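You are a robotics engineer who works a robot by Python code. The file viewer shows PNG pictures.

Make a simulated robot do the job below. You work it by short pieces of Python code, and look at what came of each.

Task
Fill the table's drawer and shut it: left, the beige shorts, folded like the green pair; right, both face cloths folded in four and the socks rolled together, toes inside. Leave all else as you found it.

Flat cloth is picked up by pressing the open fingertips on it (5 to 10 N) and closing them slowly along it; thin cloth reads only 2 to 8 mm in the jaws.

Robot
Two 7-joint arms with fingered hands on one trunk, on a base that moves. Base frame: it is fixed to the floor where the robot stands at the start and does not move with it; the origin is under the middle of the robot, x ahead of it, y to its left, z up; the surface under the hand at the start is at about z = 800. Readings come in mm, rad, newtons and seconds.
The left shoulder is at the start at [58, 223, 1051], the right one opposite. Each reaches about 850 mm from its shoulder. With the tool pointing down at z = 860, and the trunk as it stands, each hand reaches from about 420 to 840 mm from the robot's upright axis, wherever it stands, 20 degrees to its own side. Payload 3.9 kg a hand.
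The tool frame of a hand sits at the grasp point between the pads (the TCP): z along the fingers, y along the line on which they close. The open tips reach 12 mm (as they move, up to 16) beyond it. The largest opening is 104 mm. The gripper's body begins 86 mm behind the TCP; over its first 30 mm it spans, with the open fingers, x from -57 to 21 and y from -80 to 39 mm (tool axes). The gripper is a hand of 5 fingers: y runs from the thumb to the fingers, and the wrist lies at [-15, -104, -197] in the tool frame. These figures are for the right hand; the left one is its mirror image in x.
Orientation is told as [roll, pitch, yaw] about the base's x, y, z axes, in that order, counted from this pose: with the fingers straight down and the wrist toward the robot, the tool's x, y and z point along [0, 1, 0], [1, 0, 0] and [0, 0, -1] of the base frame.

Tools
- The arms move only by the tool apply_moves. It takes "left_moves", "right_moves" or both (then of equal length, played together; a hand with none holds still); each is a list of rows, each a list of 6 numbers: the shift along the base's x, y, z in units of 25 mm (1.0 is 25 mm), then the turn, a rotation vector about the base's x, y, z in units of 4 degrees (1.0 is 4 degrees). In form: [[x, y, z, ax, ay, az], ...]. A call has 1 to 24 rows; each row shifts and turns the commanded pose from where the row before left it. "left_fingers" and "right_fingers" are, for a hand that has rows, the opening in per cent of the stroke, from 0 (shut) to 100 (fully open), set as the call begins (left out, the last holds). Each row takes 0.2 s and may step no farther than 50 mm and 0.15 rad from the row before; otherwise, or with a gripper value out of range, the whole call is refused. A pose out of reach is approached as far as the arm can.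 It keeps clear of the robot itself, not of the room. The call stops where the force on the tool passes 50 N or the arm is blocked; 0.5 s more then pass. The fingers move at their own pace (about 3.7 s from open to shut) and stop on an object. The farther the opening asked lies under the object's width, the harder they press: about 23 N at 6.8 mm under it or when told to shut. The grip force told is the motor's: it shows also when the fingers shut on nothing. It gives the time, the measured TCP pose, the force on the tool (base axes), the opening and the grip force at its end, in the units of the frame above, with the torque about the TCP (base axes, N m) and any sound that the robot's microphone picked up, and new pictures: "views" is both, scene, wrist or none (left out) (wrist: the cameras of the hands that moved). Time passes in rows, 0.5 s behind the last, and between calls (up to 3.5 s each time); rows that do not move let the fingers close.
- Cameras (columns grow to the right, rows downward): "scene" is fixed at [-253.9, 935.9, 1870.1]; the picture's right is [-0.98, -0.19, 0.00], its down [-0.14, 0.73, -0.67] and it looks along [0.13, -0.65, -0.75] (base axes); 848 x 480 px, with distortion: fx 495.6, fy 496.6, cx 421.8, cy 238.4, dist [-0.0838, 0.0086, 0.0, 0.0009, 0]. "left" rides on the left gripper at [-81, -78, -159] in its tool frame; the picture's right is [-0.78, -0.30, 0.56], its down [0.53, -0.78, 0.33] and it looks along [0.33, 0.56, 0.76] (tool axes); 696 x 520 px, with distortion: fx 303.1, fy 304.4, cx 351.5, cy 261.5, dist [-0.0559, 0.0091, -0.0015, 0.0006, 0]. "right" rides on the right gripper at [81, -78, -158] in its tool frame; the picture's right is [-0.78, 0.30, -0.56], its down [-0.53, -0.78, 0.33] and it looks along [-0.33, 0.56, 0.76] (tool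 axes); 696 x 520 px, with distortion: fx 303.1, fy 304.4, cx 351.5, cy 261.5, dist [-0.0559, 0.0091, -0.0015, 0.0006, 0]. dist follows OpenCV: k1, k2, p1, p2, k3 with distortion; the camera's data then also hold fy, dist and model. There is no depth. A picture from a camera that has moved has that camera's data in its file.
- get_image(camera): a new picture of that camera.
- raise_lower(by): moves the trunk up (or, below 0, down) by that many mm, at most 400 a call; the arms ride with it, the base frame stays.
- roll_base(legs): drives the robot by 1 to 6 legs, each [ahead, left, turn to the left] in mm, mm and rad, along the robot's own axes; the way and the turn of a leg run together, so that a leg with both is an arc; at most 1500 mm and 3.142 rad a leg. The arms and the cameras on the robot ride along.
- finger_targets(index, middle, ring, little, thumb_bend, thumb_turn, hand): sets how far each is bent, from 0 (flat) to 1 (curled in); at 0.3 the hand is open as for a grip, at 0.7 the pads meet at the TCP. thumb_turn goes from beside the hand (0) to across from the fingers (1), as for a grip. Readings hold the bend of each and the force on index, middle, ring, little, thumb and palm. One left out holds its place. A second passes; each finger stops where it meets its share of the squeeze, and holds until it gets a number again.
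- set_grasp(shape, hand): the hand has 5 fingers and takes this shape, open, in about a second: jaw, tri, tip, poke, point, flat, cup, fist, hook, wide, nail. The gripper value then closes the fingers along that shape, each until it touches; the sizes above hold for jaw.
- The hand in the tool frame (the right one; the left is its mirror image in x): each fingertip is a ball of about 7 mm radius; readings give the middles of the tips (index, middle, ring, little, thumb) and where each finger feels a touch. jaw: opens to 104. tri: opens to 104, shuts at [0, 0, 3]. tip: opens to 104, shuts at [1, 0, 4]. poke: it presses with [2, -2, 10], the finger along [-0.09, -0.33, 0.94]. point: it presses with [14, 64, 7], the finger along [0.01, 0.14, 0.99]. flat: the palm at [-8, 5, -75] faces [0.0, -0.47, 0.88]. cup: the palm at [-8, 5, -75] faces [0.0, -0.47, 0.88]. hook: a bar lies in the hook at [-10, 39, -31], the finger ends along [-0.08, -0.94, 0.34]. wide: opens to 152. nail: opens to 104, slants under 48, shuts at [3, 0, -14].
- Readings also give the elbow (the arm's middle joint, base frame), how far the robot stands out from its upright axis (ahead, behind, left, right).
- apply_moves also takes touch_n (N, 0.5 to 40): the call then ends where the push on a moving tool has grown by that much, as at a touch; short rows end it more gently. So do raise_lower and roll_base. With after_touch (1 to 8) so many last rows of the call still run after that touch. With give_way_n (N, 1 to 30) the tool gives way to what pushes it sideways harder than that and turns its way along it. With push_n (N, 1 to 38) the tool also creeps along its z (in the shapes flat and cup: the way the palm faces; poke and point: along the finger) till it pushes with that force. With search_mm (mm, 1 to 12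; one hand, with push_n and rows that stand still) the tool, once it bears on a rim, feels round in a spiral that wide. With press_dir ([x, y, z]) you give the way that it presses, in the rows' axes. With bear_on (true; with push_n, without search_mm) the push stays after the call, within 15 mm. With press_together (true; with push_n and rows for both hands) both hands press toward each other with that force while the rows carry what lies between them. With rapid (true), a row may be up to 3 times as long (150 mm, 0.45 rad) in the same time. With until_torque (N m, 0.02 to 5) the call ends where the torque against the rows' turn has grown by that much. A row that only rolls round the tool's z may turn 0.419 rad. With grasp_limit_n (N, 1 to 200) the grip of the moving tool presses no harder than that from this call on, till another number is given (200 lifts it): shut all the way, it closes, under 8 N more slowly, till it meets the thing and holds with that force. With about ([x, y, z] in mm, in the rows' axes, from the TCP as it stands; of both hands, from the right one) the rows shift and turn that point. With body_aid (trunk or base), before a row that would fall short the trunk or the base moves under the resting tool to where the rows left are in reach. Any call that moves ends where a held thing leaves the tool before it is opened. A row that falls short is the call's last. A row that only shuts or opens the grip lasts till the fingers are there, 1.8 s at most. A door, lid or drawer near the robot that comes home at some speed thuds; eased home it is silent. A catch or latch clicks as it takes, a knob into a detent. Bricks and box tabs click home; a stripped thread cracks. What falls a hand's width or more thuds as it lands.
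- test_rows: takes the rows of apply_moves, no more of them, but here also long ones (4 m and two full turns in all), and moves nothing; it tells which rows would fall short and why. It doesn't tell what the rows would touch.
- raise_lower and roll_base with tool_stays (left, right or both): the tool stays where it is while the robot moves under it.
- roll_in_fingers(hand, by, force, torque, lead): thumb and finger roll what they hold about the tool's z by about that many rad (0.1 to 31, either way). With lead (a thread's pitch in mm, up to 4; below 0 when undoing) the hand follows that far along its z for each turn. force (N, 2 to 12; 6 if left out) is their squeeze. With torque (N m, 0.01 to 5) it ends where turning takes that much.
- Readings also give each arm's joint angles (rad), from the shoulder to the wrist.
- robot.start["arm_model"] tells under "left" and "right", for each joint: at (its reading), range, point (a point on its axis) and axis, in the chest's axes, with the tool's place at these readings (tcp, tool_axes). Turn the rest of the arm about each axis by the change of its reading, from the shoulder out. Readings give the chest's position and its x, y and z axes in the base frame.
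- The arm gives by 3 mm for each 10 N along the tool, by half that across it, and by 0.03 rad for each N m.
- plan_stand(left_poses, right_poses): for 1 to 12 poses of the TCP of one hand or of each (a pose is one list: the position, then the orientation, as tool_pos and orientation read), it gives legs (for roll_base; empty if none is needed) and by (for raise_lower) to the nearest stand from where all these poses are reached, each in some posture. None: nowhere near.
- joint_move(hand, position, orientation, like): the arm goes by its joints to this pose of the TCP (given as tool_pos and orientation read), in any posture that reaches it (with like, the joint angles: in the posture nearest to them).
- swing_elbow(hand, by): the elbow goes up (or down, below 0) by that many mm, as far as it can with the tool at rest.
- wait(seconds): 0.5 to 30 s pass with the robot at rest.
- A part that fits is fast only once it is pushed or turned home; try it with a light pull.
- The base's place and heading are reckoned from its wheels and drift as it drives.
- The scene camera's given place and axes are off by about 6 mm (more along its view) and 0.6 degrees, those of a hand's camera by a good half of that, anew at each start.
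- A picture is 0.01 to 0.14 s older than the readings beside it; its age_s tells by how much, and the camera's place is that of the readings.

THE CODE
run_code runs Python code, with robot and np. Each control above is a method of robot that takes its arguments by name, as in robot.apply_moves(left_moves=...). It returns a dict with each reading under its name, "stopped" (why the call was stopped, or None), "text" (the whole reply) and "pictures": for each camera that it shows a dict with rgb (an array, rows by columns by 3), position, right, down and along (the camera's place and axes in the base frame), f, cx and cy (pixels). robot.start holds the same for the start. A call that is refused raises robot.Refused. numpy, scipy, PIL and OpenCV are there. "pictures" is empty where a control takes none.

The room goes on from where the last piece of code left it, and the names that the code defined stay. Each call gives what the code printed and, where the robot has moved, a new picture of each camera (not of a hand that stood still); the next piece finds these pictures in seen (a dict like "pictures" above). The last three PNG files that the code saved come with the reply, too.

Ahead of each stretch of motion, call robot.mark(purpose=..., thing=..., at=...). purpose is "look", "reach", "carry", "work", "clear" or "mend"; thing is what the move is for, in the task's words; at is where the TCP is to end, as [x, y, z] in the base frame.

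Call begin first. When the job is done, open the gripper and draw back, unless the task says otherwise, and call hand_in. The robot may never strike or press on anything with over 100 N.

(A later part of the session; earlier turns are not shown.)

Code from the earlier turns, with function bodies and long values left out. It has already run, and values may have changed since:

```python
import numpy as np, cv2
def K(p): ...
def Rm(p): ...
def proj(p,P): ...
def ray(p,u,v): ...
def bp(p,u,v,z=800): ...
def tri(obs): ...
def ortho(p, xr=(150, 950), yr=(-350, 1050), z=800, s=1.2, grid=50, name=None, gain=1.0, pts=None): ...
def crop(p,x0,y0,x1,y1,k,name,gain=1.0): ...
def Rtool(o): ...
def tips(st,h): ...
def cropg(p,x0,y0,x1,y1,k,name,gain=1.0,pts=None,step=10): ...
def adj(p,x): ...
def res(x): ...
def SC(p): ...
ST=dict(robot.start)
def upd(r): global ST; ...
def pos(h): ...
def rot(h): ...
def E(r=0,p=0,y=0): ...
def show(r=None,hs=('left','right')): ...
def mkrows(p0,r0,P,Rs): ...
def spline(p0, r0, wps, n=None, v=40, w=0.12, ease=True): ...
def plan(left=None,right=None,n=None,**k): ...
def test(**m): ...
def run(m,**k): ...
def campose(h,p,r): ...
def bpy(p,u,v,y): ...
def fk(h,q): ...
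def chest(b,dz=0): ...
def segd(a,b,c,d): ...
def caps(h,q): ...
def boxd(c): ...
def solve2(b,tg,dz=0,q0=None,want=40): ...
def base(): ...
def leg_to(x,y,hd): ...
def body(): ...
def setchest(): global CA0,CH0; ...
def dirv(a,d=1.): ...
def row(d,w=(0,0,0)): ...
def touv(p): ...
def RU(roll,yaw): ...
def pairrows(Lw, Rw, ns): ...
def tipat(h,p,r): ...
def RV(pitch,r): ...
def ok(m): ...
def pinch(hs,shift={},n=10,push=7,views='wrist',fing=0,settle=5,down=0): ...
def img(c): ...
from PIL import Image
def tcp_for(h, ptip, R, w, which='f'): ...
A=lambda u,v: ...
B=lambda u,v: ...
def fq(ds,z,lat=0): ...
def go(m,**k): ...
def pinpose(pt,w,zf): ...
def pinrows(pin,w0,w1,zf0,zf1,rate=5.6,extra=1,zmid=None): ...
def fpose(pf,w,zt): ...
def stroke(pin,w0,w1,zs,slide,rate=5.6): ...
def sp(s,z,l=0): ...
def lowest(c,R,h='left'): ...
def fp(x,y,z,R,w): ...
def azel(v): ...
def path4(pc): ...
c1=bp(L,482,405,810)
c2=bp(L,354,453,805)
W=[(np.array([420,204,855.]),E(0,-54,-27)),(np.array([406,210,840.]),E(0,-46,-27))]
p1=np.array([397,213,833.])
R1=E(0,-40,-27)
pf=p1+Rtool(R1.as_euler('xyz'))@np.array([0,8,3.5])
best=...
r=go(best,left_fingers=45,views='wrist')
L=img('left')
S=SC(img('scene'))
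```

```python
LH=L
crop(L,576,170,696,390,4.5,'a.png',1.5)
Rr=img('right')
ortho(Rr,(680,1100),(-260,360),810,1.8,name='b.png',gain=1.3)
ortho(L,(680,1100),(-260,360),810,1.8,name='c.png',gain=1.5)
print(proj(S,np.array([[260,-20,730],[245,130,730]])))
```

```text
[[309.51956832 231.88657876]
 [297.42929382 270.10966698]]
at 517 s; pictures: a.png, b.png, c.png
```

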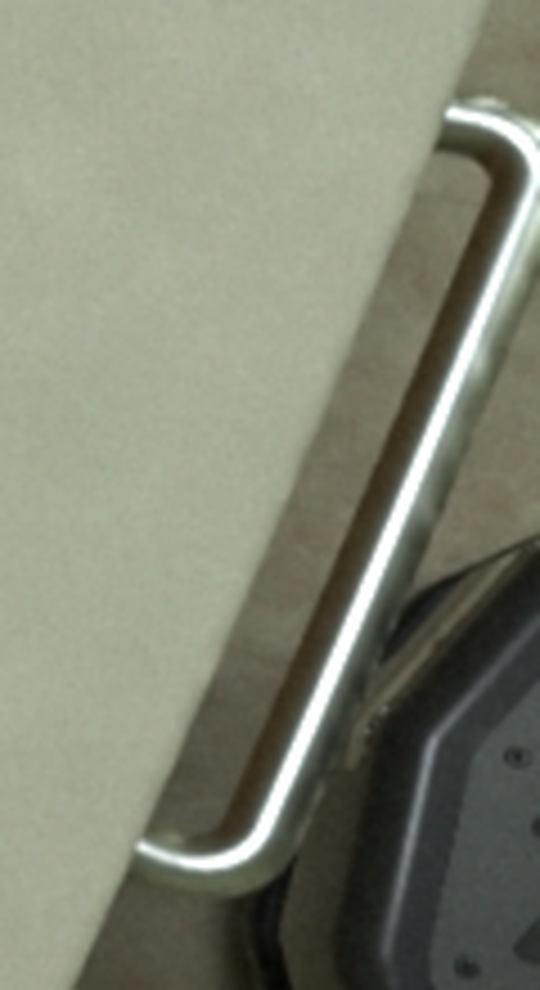

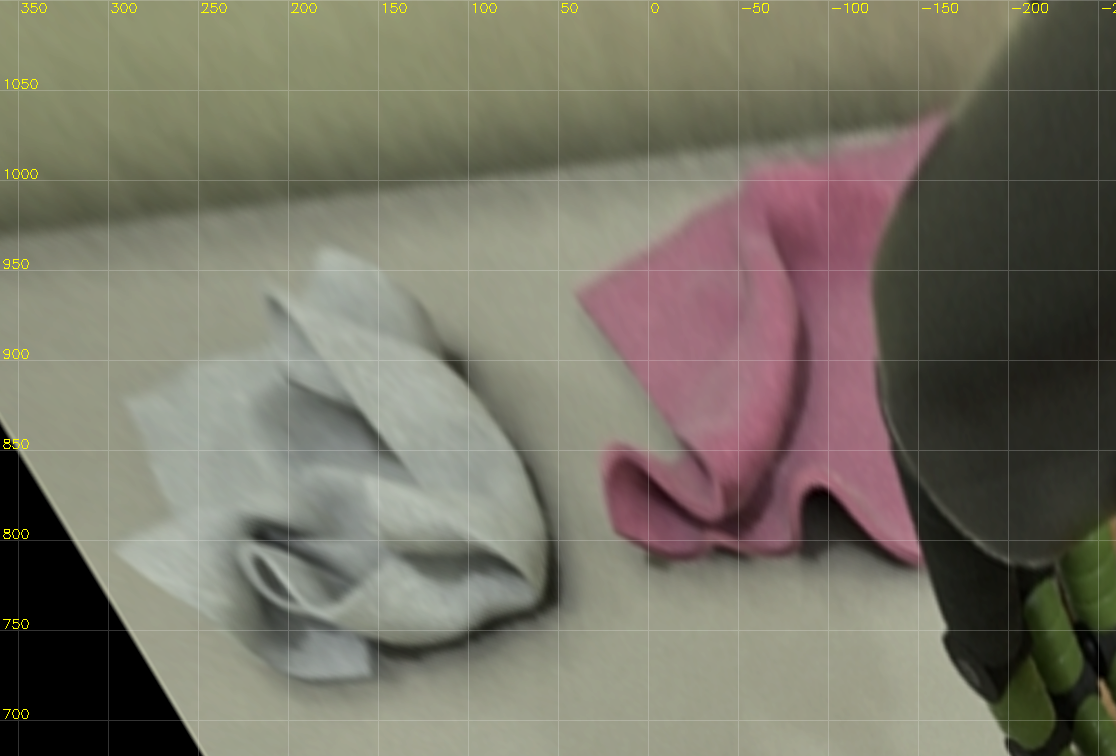

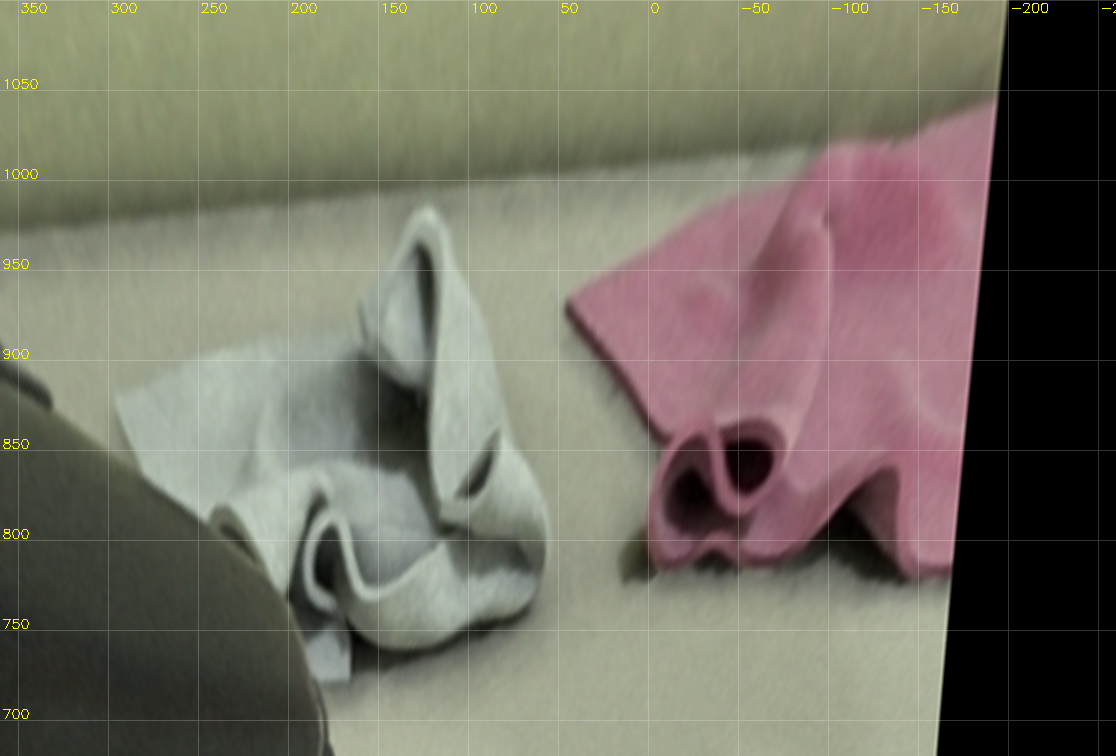

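```python
print(tri([(L,695,203),(S,302.5,233)]),tri([(L,633,364),(S,291,271)]))
crop(S,250,150,550,430,3.3,'a.png',1.8)
# trunk outline: back-project on the robot's middle plane
b=base();nrm=np.array([-np.sin(b[2]),np.cos(b[2]),0]);fw=np.array([np.cos(b[2]),np.sin(b[2]),0])
def onmid(p,u,v,off=0):
    o,d=ray(p,u,v);t=(off-(o-np.r_[b[:2],0])@nrm)/(d@nrm);X=o+d*t;return round(float((X-np.r_[b[:2],0])@fw)),round(float(X[2]))
for nm,uv,off in [('hip front',(400,240),0),('hip c',(422,243),40),('knee',(518,332),80),('ankle',(428,318),0),('rod front',(392,358),120),('chest front low',(400,215),110)]:
    print(nm,onmid(S,*uv,off))
```

```text
(array([280.48013646, -18.54533572, 727.02669285]), [4.110213850318148, 4.110213850318117]) (array([261.13345066, 131.82116043, 727.46352641]), [3.854524517617834, 3.8545245176178904])
hip front (74, 745)
hip c (-8, 806)
knee (-333, 559)
ankle (-23, 362)
rod front (73, 220)
chest front low (29, 975)
at 517 s; pictures: a.png
```

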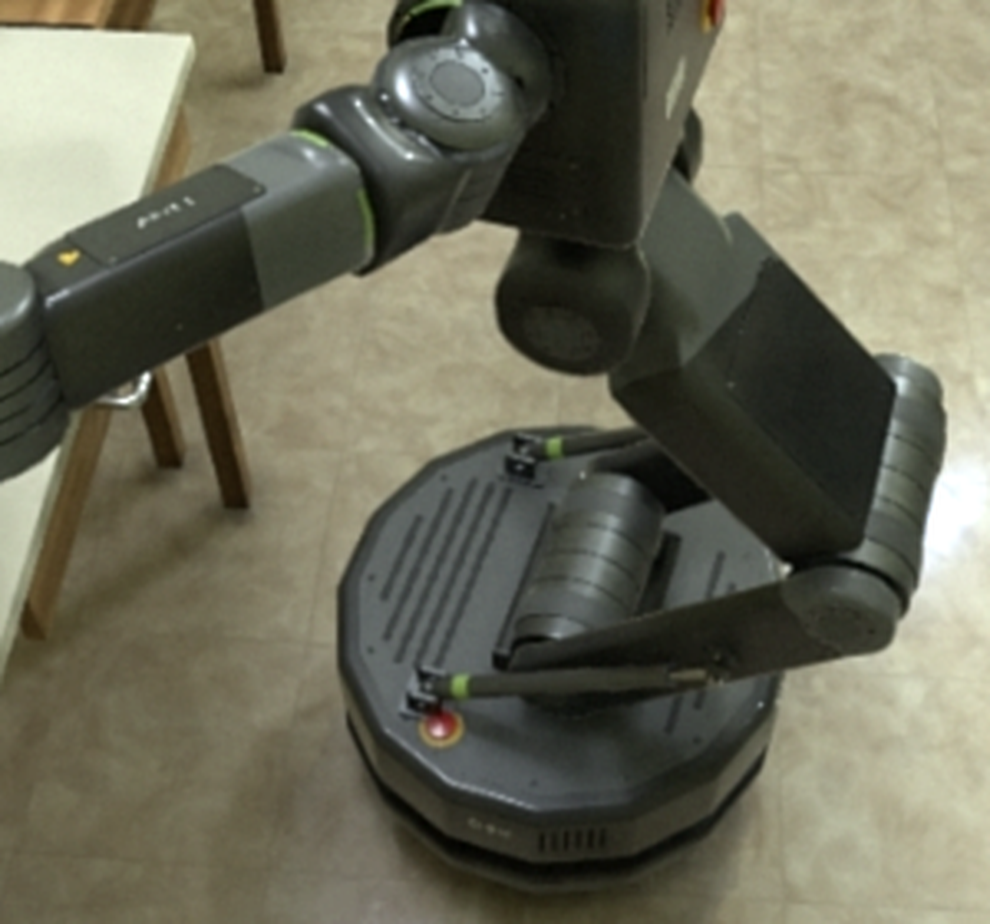

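```python
robot.mark(purpose='reach',thing='white face cloth',at=[862,275,815])
r=upd(robot.roll_base(legs=[leg_to(105,190,5)]));show(r);print(base())
L=img('left');Rr=img('right')
ortho(L,(660,1040),(0,420),805,2.4,name='a.png',gain=1.4)
ortho(Rr,(660,1040),(0,420),805,2.4,name='b.png',gain=1.3)
```

```text
left pos [560.0, 510.5, 914.6] ori [  0.    6.  -17.7] F [0.2, 0.5, 0.7] w 47.0 g 0.2 ff [0.0, 0.0, 0.1, 0.0, 0.0, 0.0] elb [239.0, 709.0, 1205.0]
right pos [791.0, 60.7, 939.6] ori [ 0.1  0.  62.5] F [-0.6, 0.4, 0.7] w 37.8 g 0.0 ff [0.1, 0.1, 0.0, 0.1, 0.0, 0.0] elb [461.0, -107.0, 1102.0]
[1.050e+02 1.871e+02 7.600e-02]
at 520 s; pictures: scene, right, left, a.png, b.png
```

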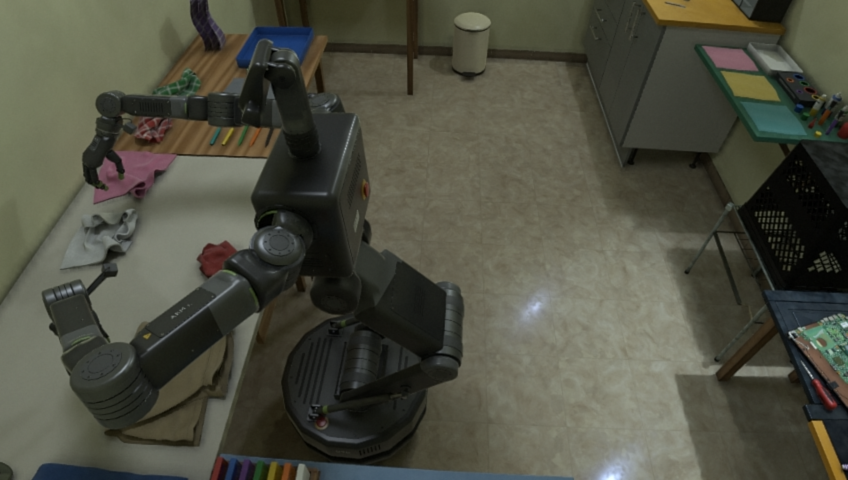

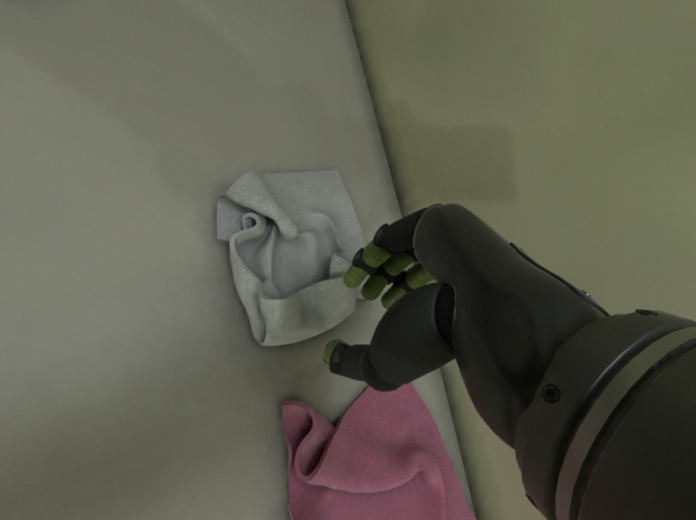

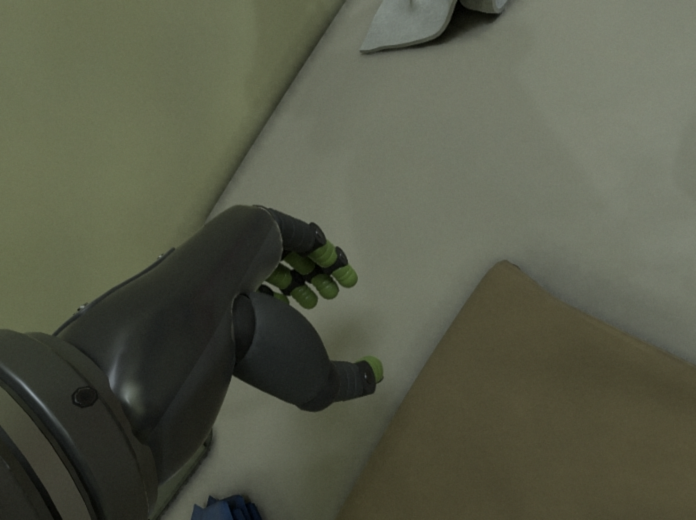

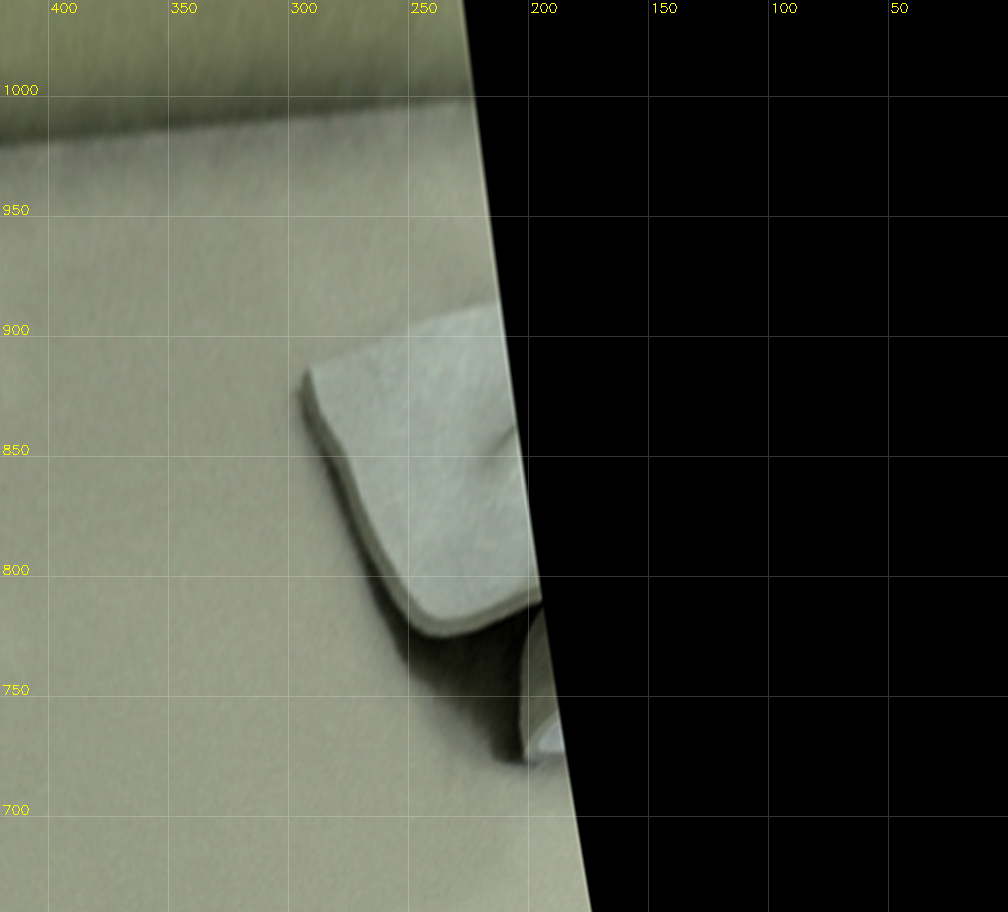

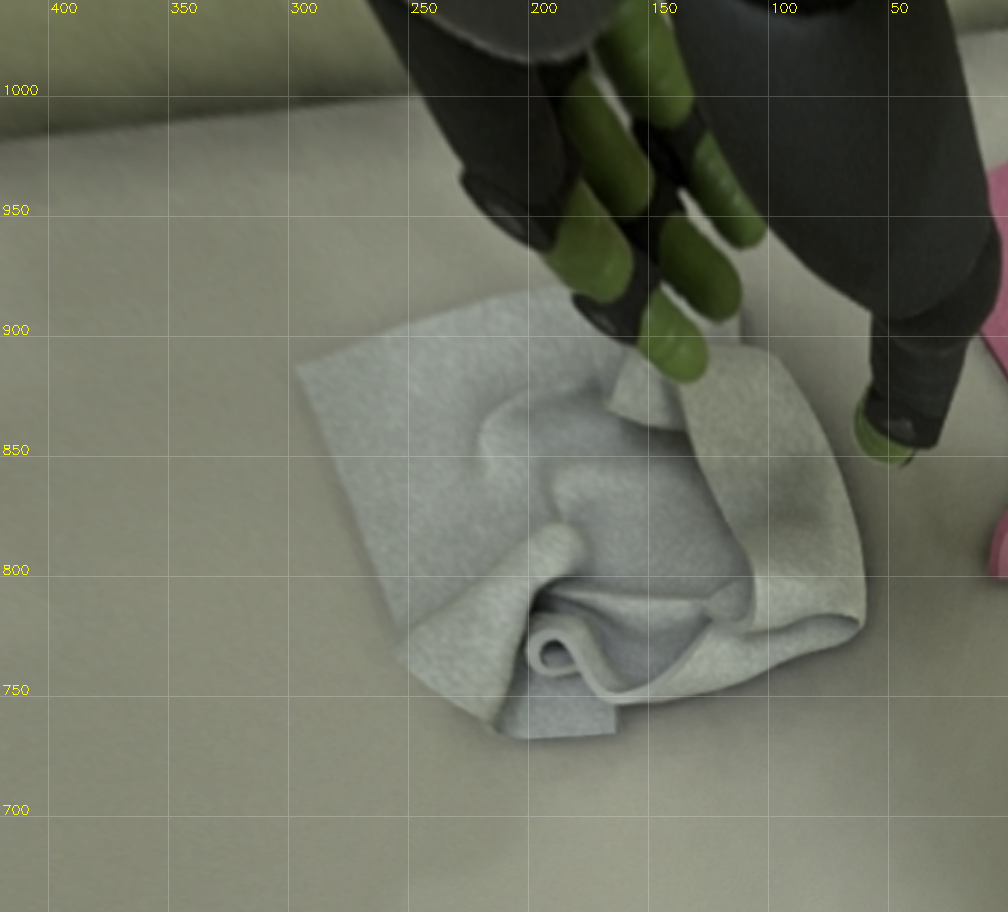

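```python
YA=17
pg,Rg=pinpose(np.array([870,264,811.0]),32,808.5);print(pg.round(1),Rg.as_euler('xyz',degrees=True).round(1))
robot.mark(purpose='reach',thing='white face cloth',at=[float(a) for a in pg])
Lw=[(np.array([800,340,905.]),E(0,4,8)),(pg+[-3,3,40],Rg),(pg+[0,0,6],Rg)]
Rw=[(np.array([680,10,950.]),E(0,-16,60)),(np.array([655,0,955.]),E(0,-22,60)),(np.array([650,0,955.]),E(0,-22,60))]
r=go(pairrows(Lw,Rw,[8,4,3]),left_fingers=31,right_fingers=31,views='wrist');show(r)
L=img('left');print(tips(ST,'left').round())
ortho(L,(760,980),(140,360),805,4,name='a.png',gain=1.4)
```

```text
[893.1 271.1 813.5] [ 0.   2.4 17. ]
Traceback (most recent call last):
  File "code182", line 6, in <module>
    r=go(pairrows(Lw,Rw,[8,4,3]),left_fingers=31,right_fingers=31,views='wrist');show(r)
  File "code84", line 15, in go
    if 'fall short' in t: raise RuntimeError(t[:700])
                          ^^^^^^^^^^^^^^^^^^^^^^^^^^^
RuntimeError: left hand would fall short: row 10, 11, 12, 13, 14, 15 (row 10: the arm is stretched; short by 40.0 mm and 0.035 rad; the last pose is in reach with the trunk moved by -200.0 mm; with body_aid the robot looks for a place from which the rows are in reach)
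left fingertips at the last pose, as now bent (base frame): [[923.0, 274.0, 815.0], [919.0, 290.0, 815.0], [914.0, 306.0, 819.0], [913.0, 321.0, 831.0], [863.0, 262.0, 818.0]]
right fingertips at the last pose, as now bent (base frame): [[657.0, 24.0, 961.0], [671.0, 15.0, 961.0], [685.0, 7.0, 965.0], [698.0, -4.0, 976.0], [638.0, -21.0, 942.0]]
at 520 s; pictures: scene
```

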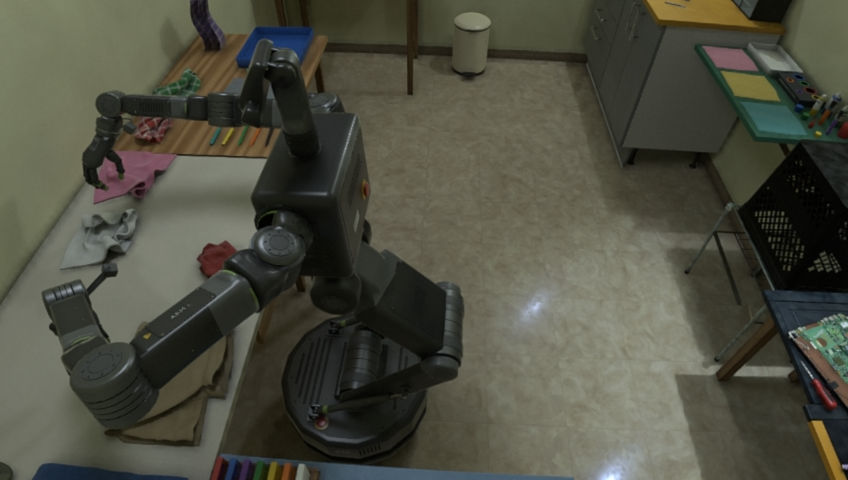

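```python
r=upd(robot.roll_base(legs=[leg_to(128,185,-6)]));show(r);print(base())
Rw=[(np.array([690,-20,950.]),E(0,-16,58)),(np.array([660,-15,955.]),E(0,-22,60)),(np.array([655,-15,955.]),E(0,-22,60))]
r=go(pairrows(Lw,Rw,[7,4,3]),left_fingers=31,right_fingers=31,views='wrist');show(r)
L=img('left');print(tips(ST,'left').round())
ortho(L,(760,980),(140,360),805,4,name='a.png',gain=1.4)
```

```text
left pos [632.9, 423.8, 914.7] ori [  0.    6.  -27.8] F [0.3, 0.2, 0.3] w 47.0 g 0.2 ff [0.0, 0.0, 0.1, 0.0, 0.0, 0.0] elb [352.0, 676.0, 1205.0]
right pos [781.3, -59.5, 939.7] ori [ 0.1  0.  52.4] F [-0.5, -0.1, 0.5] w 37.8 g 0.0 ff [0.0, 0.1, 0.1, 0.1, 0.0, 0.0] elb [427.0, -167.0, 1102.0]
[ 1.317e+02  1.831e+02 -1.010e-01]
Traceback (most recent call last):
  File "code183", line 3, in <module>
    r=go(pairrows(Lw,Rw,[7,4,3]),left_fingers=31,right_fingers=31,views='wrist');show(r)
  File "code84", line 15, in go
    if 'fall short' in t: raise RuntimeError(t[:700])
                          ^^^^^^^^^^^^^^^^^^^^^^^^^^^
RuntimeError: left hand would fall short: row 11, 12, 13, 14 (row 11: the arm is stretched; short by 18.0 mm and 0.035 rad; the last pose is in reach with the trunk moved by -150.0 mm; with body_aid the robot looks for a place from which the rows are in reach)
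left fingertips at the last pose, as now bent (base frame): [[923.0, 273.0, 815.0], [919.0, 290.0, 815.0], [914.0, 306.0, 819.0], [913.0, 320.0, 830.0], [863.0, 261.0, 818.0]]
right fingertips at the last pose, as now bent (base frame): [[662.0, 10.0, 961.0], [676.0, 0.0, 961.0], [690.0, -8.0, 965.0], [703.0, -19.0, 976.0], [643.0, -36.0, 942.0]]
at 521 s; pictures: scene, right, left
```

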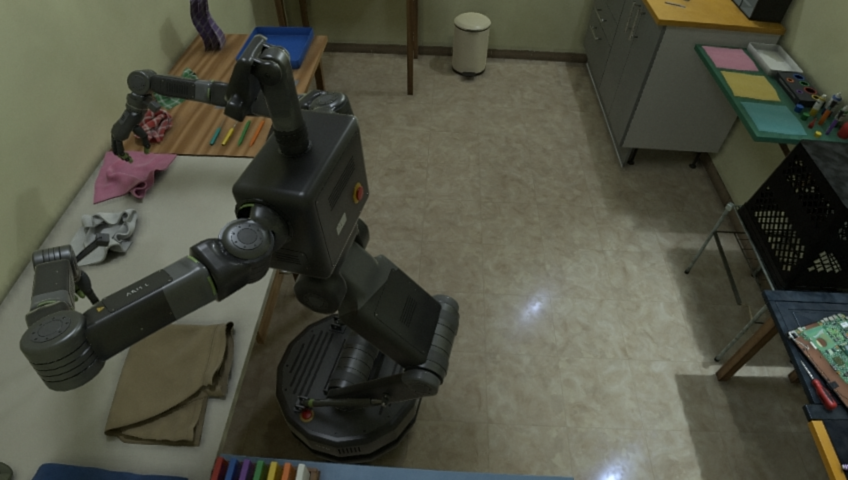

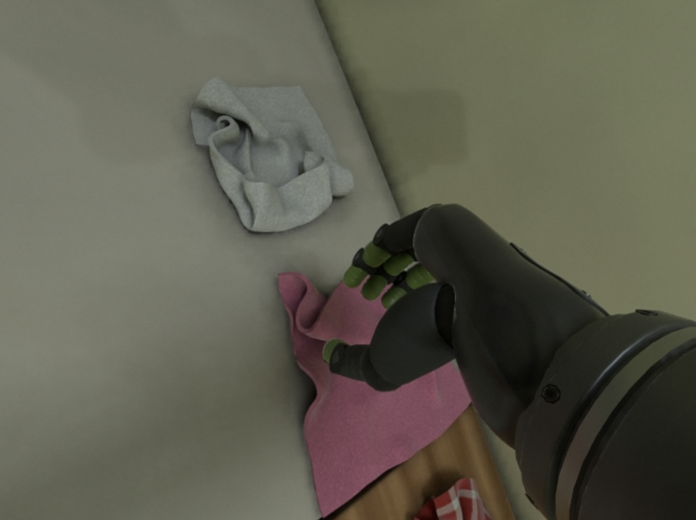

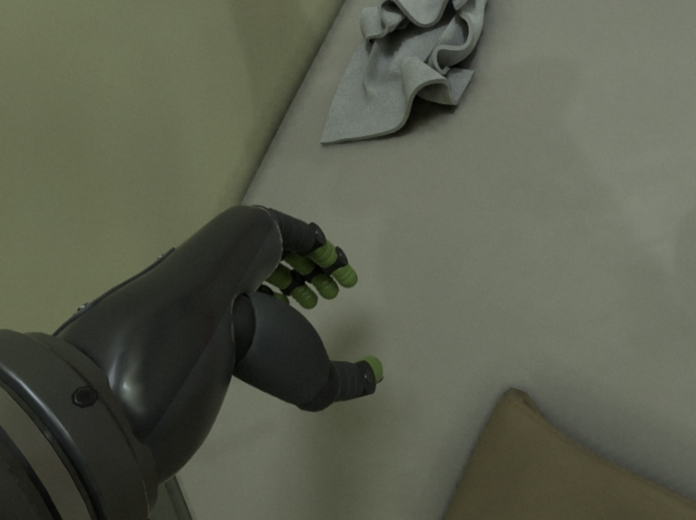

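```python
r=upd(robot.raise_lower(by=-110,tool_stays='both'));show(r);print(ST['chest position'],ST['chest axes'],ST['trunk travel left (down, up)'])
r=go(pairrows(Lw,Rw,[7,4,3]),left_fingers=31,right_fingers=31,views='wrist');show(r)
L=img('left');print(tips(ST,'left').round())
ortho(L,(760,980),(140,360),805,4,name='a.png',gain=1.4)
```

```text
left pos [632.9, 423.6, 915.1] ori [  0.    5.9 -27.8] F [0.4, 0.3, 0.4] w 47.0 g 0.2 ff [0.0, 0.0, 0.0, 0.0, 0.1, 0.0] elb [351.0, 690.0, 1103.0]
right pos [780.9, -59.4, 941.0] ori [ 0.1 -0.1 52.4] F [-0.1, -0.5, 0.3] w 37.8 g 0.0 ff [0.1, 0.0, 0.0, 0.0, 0.0, 0.1] elb [452.0, -204.0, 1022.0]
[151.6, 182.9, 1047.5] [[0.9787, -0.0957, -0.1816], [0.0972, 0.9953, -0.0008], [0.1808, -0.0169, 0.9834]] [-166.0, 226.0]
left pos [893.0, 270.3, 819.7] ori [-0.2  2.5 17.1] F [0.2, 0.3, 0.2] w 31.4 g 0.0 ff [0.0, 0.0, 0.1, 0.1, 0.0, 0.0] elb [537.0, 411.0, 1071.0]
right pos [655.0, -16.1, 953.2] ori [ -0.1 -22.   60.1] F [-0.3, -0.1, 0.4] w 31.1 g 0.1 ff [0.1, 0.0, 0.0, 0.0, 0.1, 0.1] elb [353.0, -295.0, 941.0]
[[916. 271. 815.]
 [912. 287. 815.]
 [908. 304. 818.]
 [905. 318. 830.]
 [871. 263. 819.]]
at 528 s; pictures: scene, right, left, a.png
```

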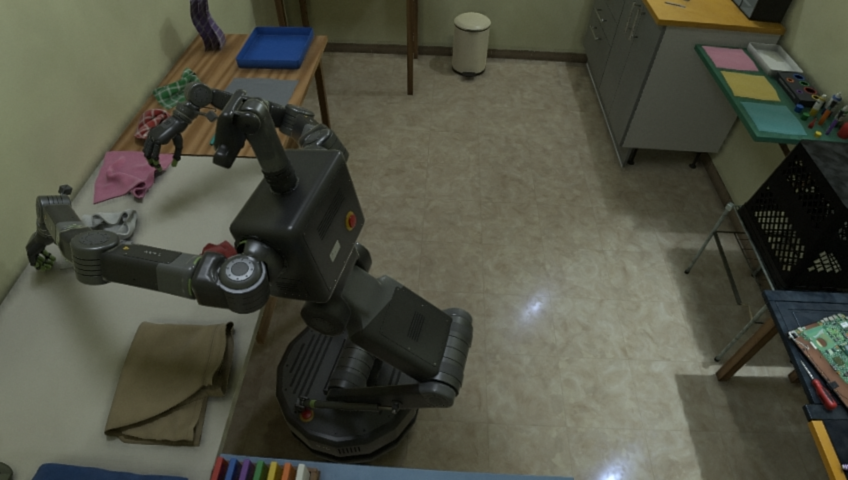

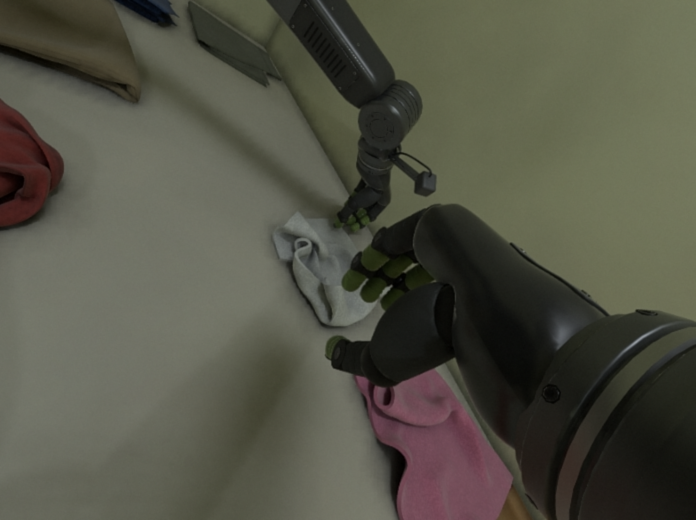

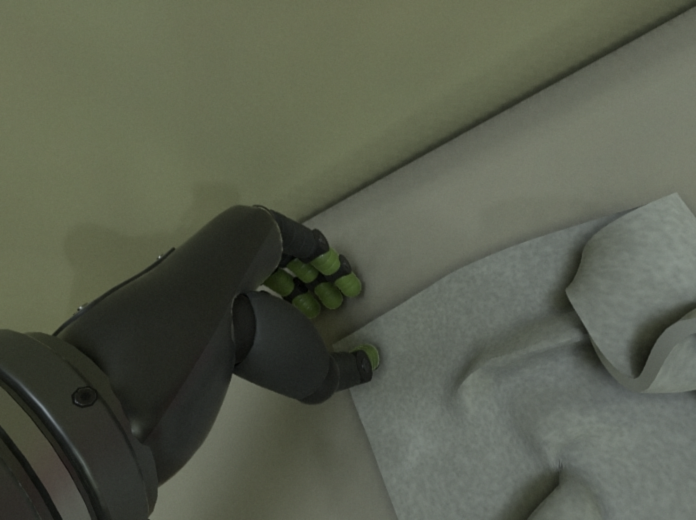

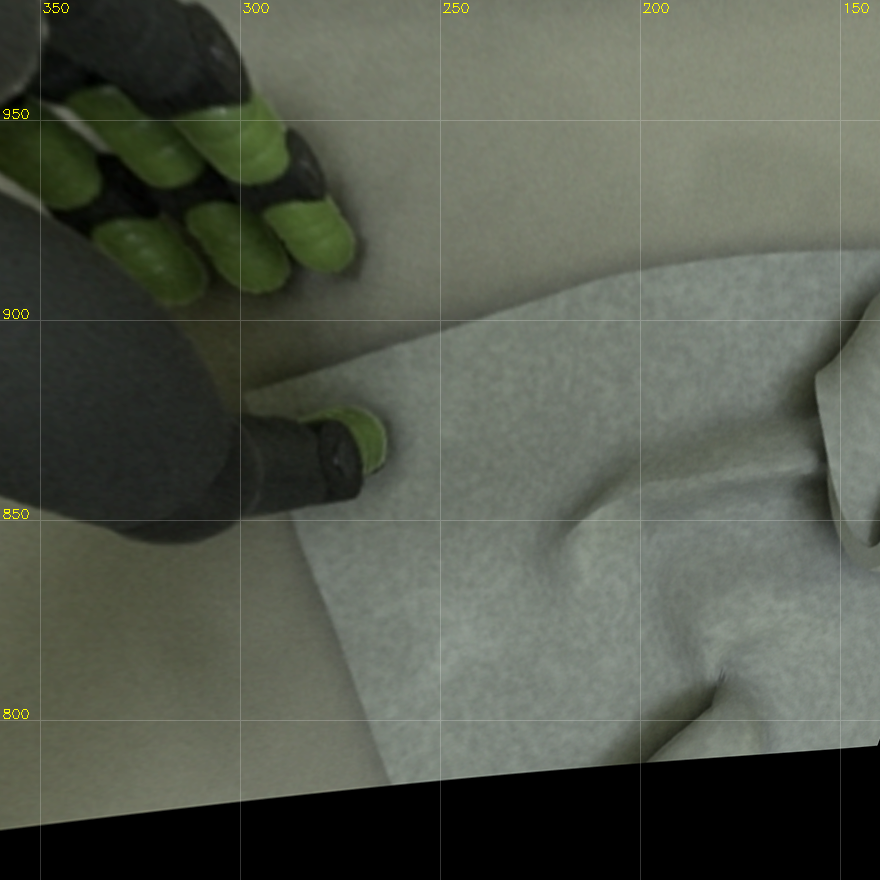

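```python
Rr=img('right');crop(Rr,0,80,120,250,5,'c.png',1.6)
r=pinch(['left'],shift={'left':dirv(197,13)},n=6,push=6,settle=4,down=5)
print(tips(ST,'left').round())
robot.mark(purpose='work',thing='white face cloth',at=[780,300,1130])
p=pos('left')
r=go(pairrows([(p+[-25,-5,70],None)],None,[4]),views='wrist');show(r,['left'])
```

```text
left pos [893.3, 270.4, 812.8] ori [-0.3  2.4 17.1] F [0.1, 0.5, 5.9] w 32.8 g 0.0 ff [1.7, 0.0, 0.0, 0.0, 0.0, 0.1] elb [537.0, 410.0, 1067.0]
left pos [881.4, 267.0, 813.2] ori [-0.4  2.3 17.2] F [1.7, 0.6, 6.0] w 0.0 g 23.0 ff [0.1, 0.0, 0.1, 0.0, 0.0, 0.0] elb [536.0, 423.0, 1074.0]
[[884. 262. 809.]
 [881. 278. 809.]
 [873. 294. 814.]
 [870. 308. 825.]
 [876. 266. 811.]]
left pos [854.8, 262.8, 880.0] ori [-0.2  2.5 17.1] F [0.6, 0.2, -0.1] w 0.0 g 22.6 ff [0.0, 0.0, 0.0, 0.0, 0.0, 0.1] elb [526.0, 445.0, 1120.0]
at 534 s; pictures: scene, left, c.png
```

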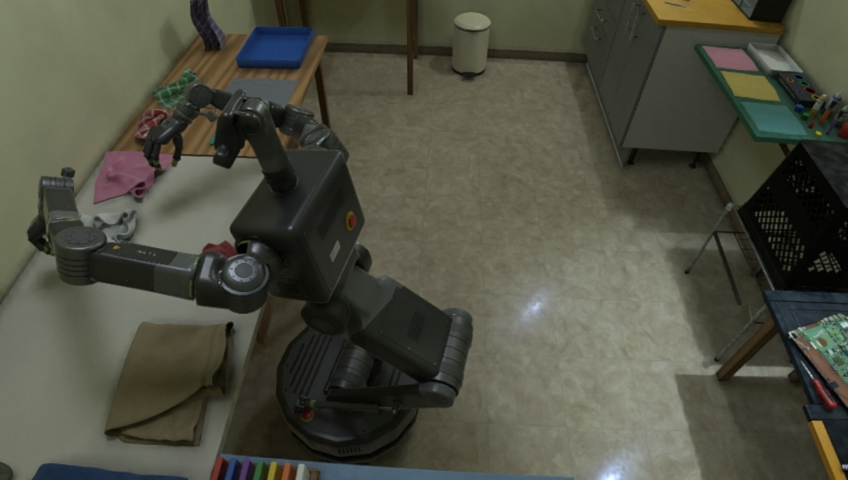

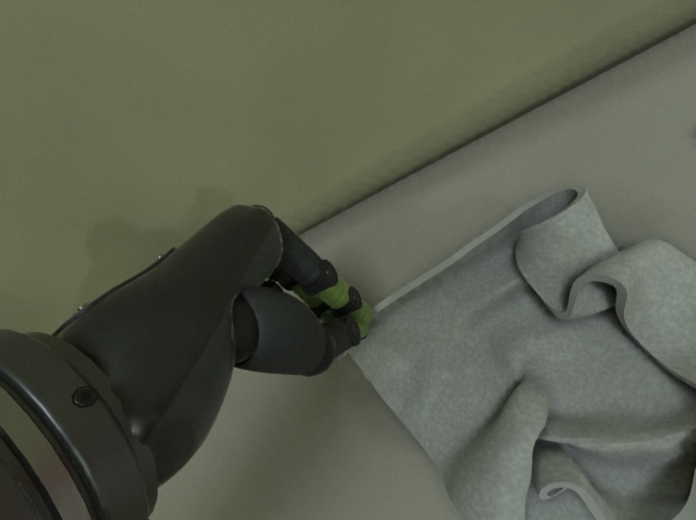

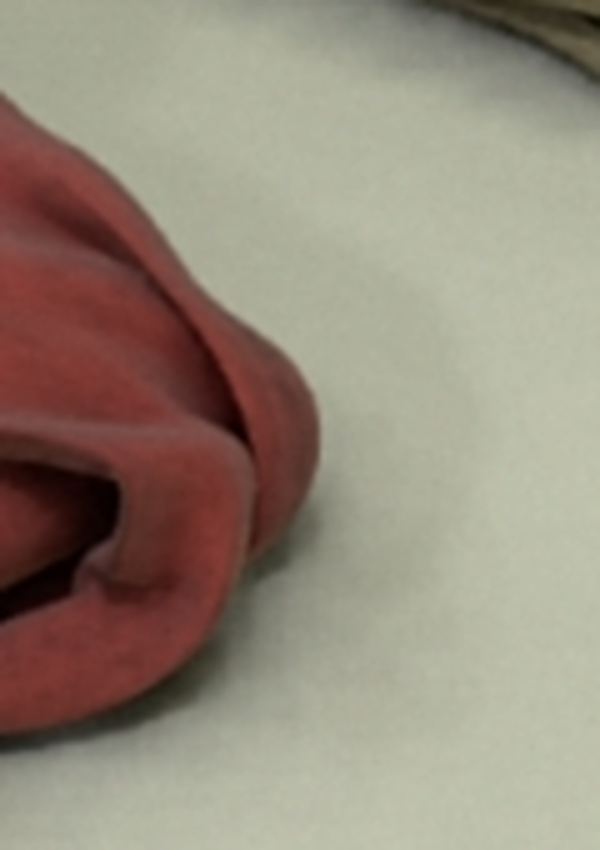

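```python
r=go(pairrows([(np.array([800,262,1030.]),E(0,-20,10)),(np.array([760,275,1175.]),E(0,-35,5))],None,[6,6]),views='both');show(r,['left'])
S=SC(img('scene'));crop(S,0,100,260,340,4,'a.png',1.4)
```

```text
left pos [760.2, 274.7, 1174.4] ori [  0.7 -34.8   4.6] F [0.2, 0.3, -0.2] w 0.0 g 22.6 ff [0.0, 0.0, 0.0, 0.0, 0.1, 0.0] elb [419.0, 540.0, 1252.0]
at 537 s; pictures: scene, left, a.png
```

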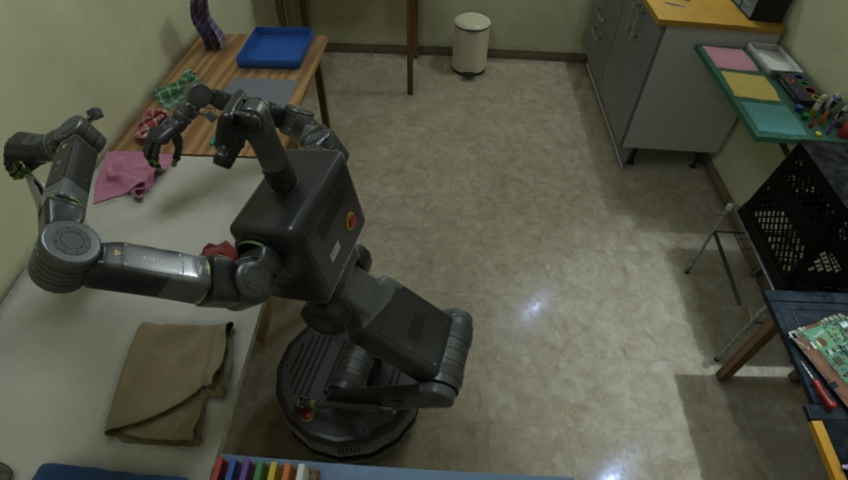

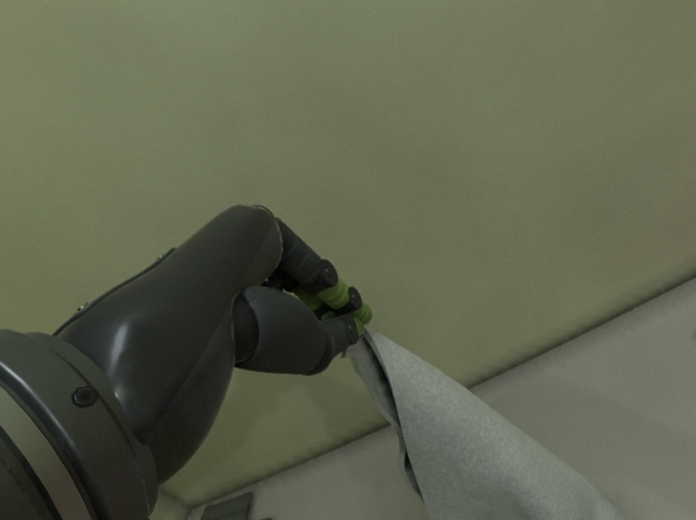

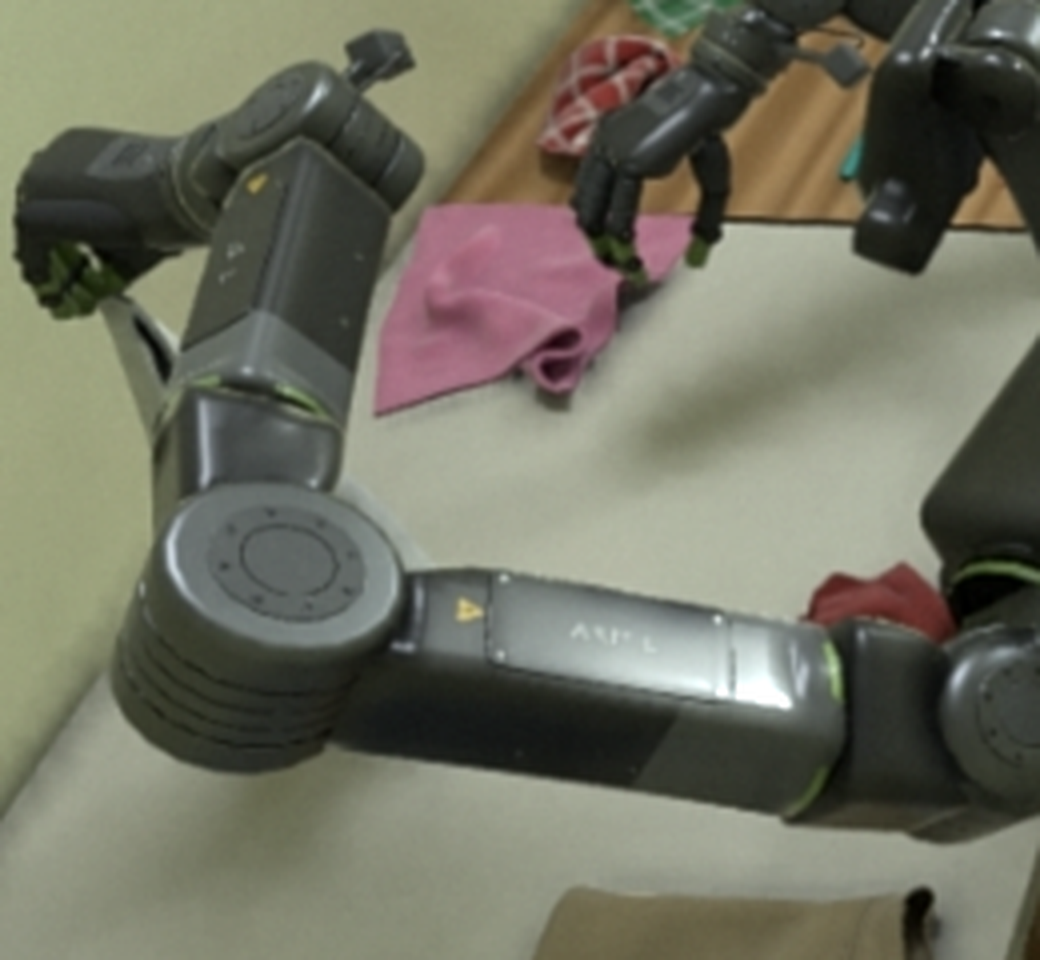

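```python
Rr=img('right');Image.fromarray(Rr['rgb']).save('a.png');crop(Rr,240,0,520,280,3.5,'b.png',1.6)
```

```text
at 541 s; pictures: a.png, b.png
```

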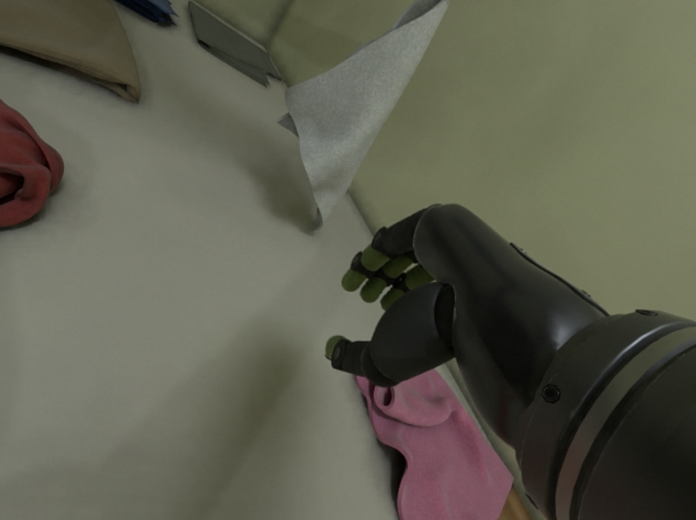

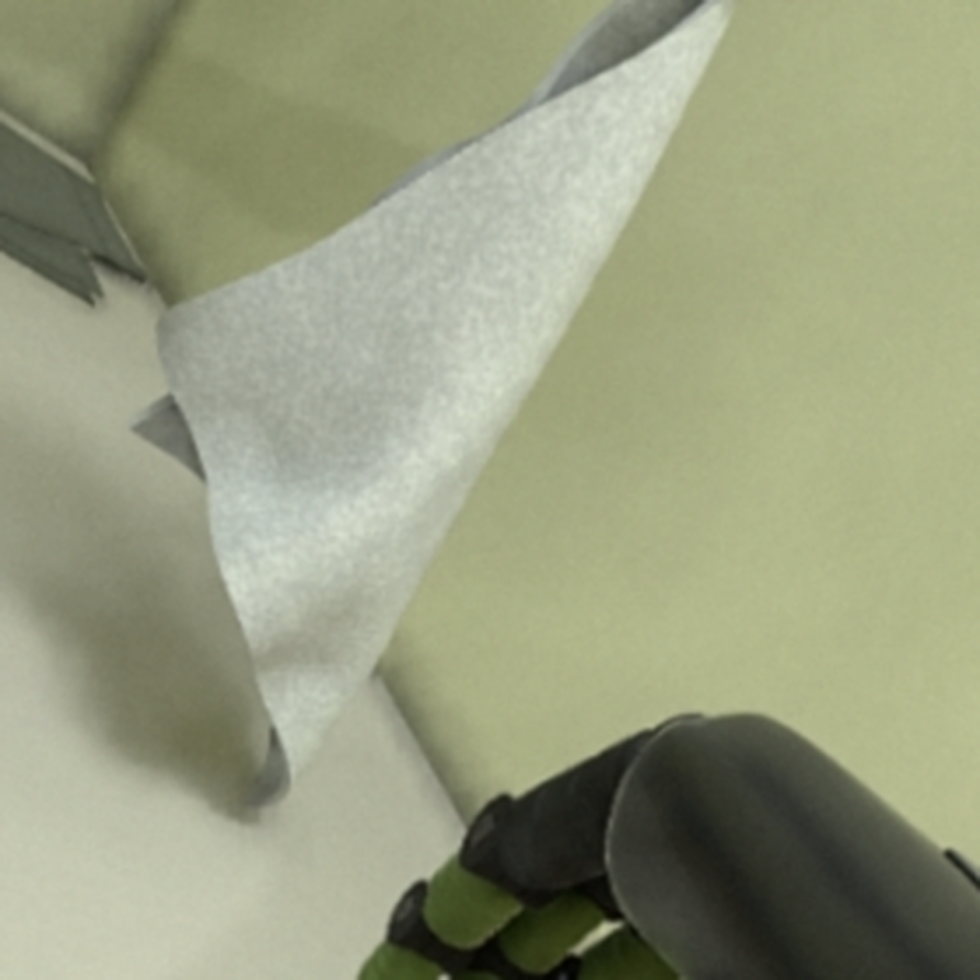

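```python
L=img('left');crop(L,300,290,696,520,2.6,'a.png',1.8)
A3=pos('left')
def raysph(p,u,v,c,R):
    o,d=ray(p,u,v);d=d/np.linalg.norm(d);b=d@(o-c);q=b*b-((o-c)@(o-c)-R*R)
    return [(o+d*(-b+s*np.sqrt(max(q,0)))).round() for s in (-1,1)],round(float(q))
def rayplane(p,u,v,p2,a,b):
    o,d=ray(p,u,v);o2,d1=ray(p2,*a);_,d2=ray(p2,*b);n=np.cross(d1,d2);t=((o2-o)@n)/(d@n);return o+d*t
C3=rayplane(Rr,286,90,L,(385,375),(430,518));print('C',C3.round(),np.linalg.norm(C3-A3))
print(raysph(Rr,286,90,A3,243),raysph(Rr,278,122,A3,252),raysph(Rr,313,228,A3,345))
print('spine',rayplane(Rr,348,190,L,(470,390),(622,518)).round(),rayplane(Rr,400,95,L,(470,390),(622,518)).round())
```

```text
C [702. 348. 948.] 244.651300485239
([array([629., 172., 998.]), array([701., 345., 949.])], 9339) ([array([653., 207., 957.]), array([674., 254., 938.])], 760) ([array([621.,  25., 982.]), array([786., 211., 836.])], 20756)
spine [850. 279. 883.] [ 799.  268. 1046.]
at 544 s; pictures: a.png
```

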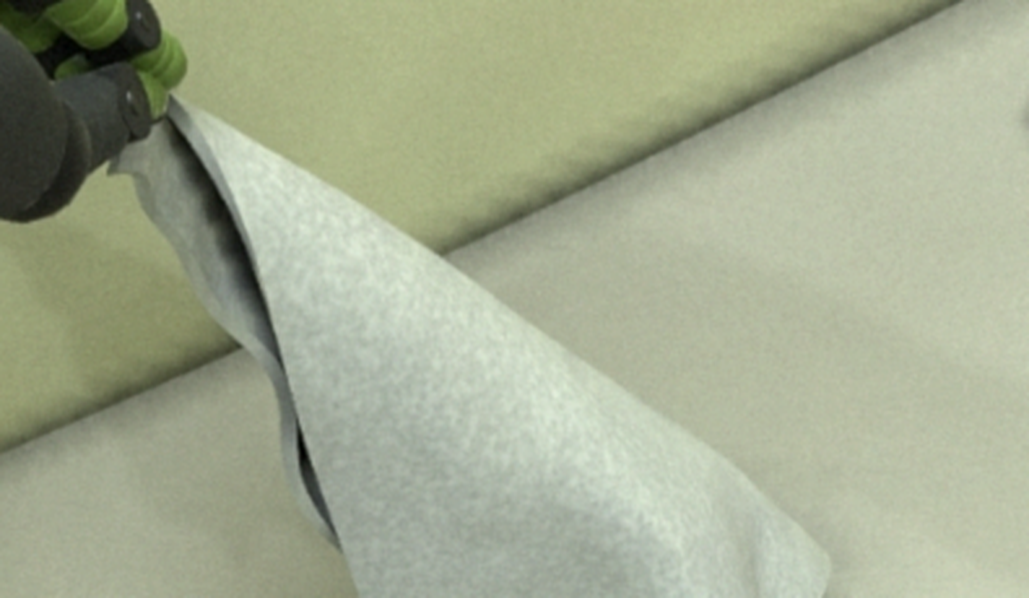

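```python
Lw=[(np.array([655,150,1185.]),E(8,4,12))]
Rw=[(np.array([615,-140,965.]),E(0,-26,72))]
robot.mark(purpose='work',thing='white face cloth',at=[655,150,1185])
r=go(pairrows(Lw,Rw,[10]),views='both');show(r)
Rr=img('right');crop(Rr,200,0,520,280,3.2,'b.png',1.6)
S=SC(img('scene'));crop(S,20,100,260,320,4,'a.png',1.4)
```

```text
left pos [655.3, 149.9, 1185.4] ori [ 7.9  3.9 12.3] F [0.2, 0.6, 0.0] w 0.0 g 22.7 ff [0.0, 0.0, 0.0, 0.0, 0.0, 0.0] elb [430.0, 369.0, 1282.0]
right pos [614.5, -139.2, 965.2] ori [  0.2 -25.9  71.8] F [0.3, 0.0, 0.6] w 31.1 g 0.0 ff [0.0, 0.1, 0.0, 0.0, 0.0, 0.0] elb [310.0, -324.0, 946.0]
at 547 s; pictures: scene, right, left, b.png, a.png
```

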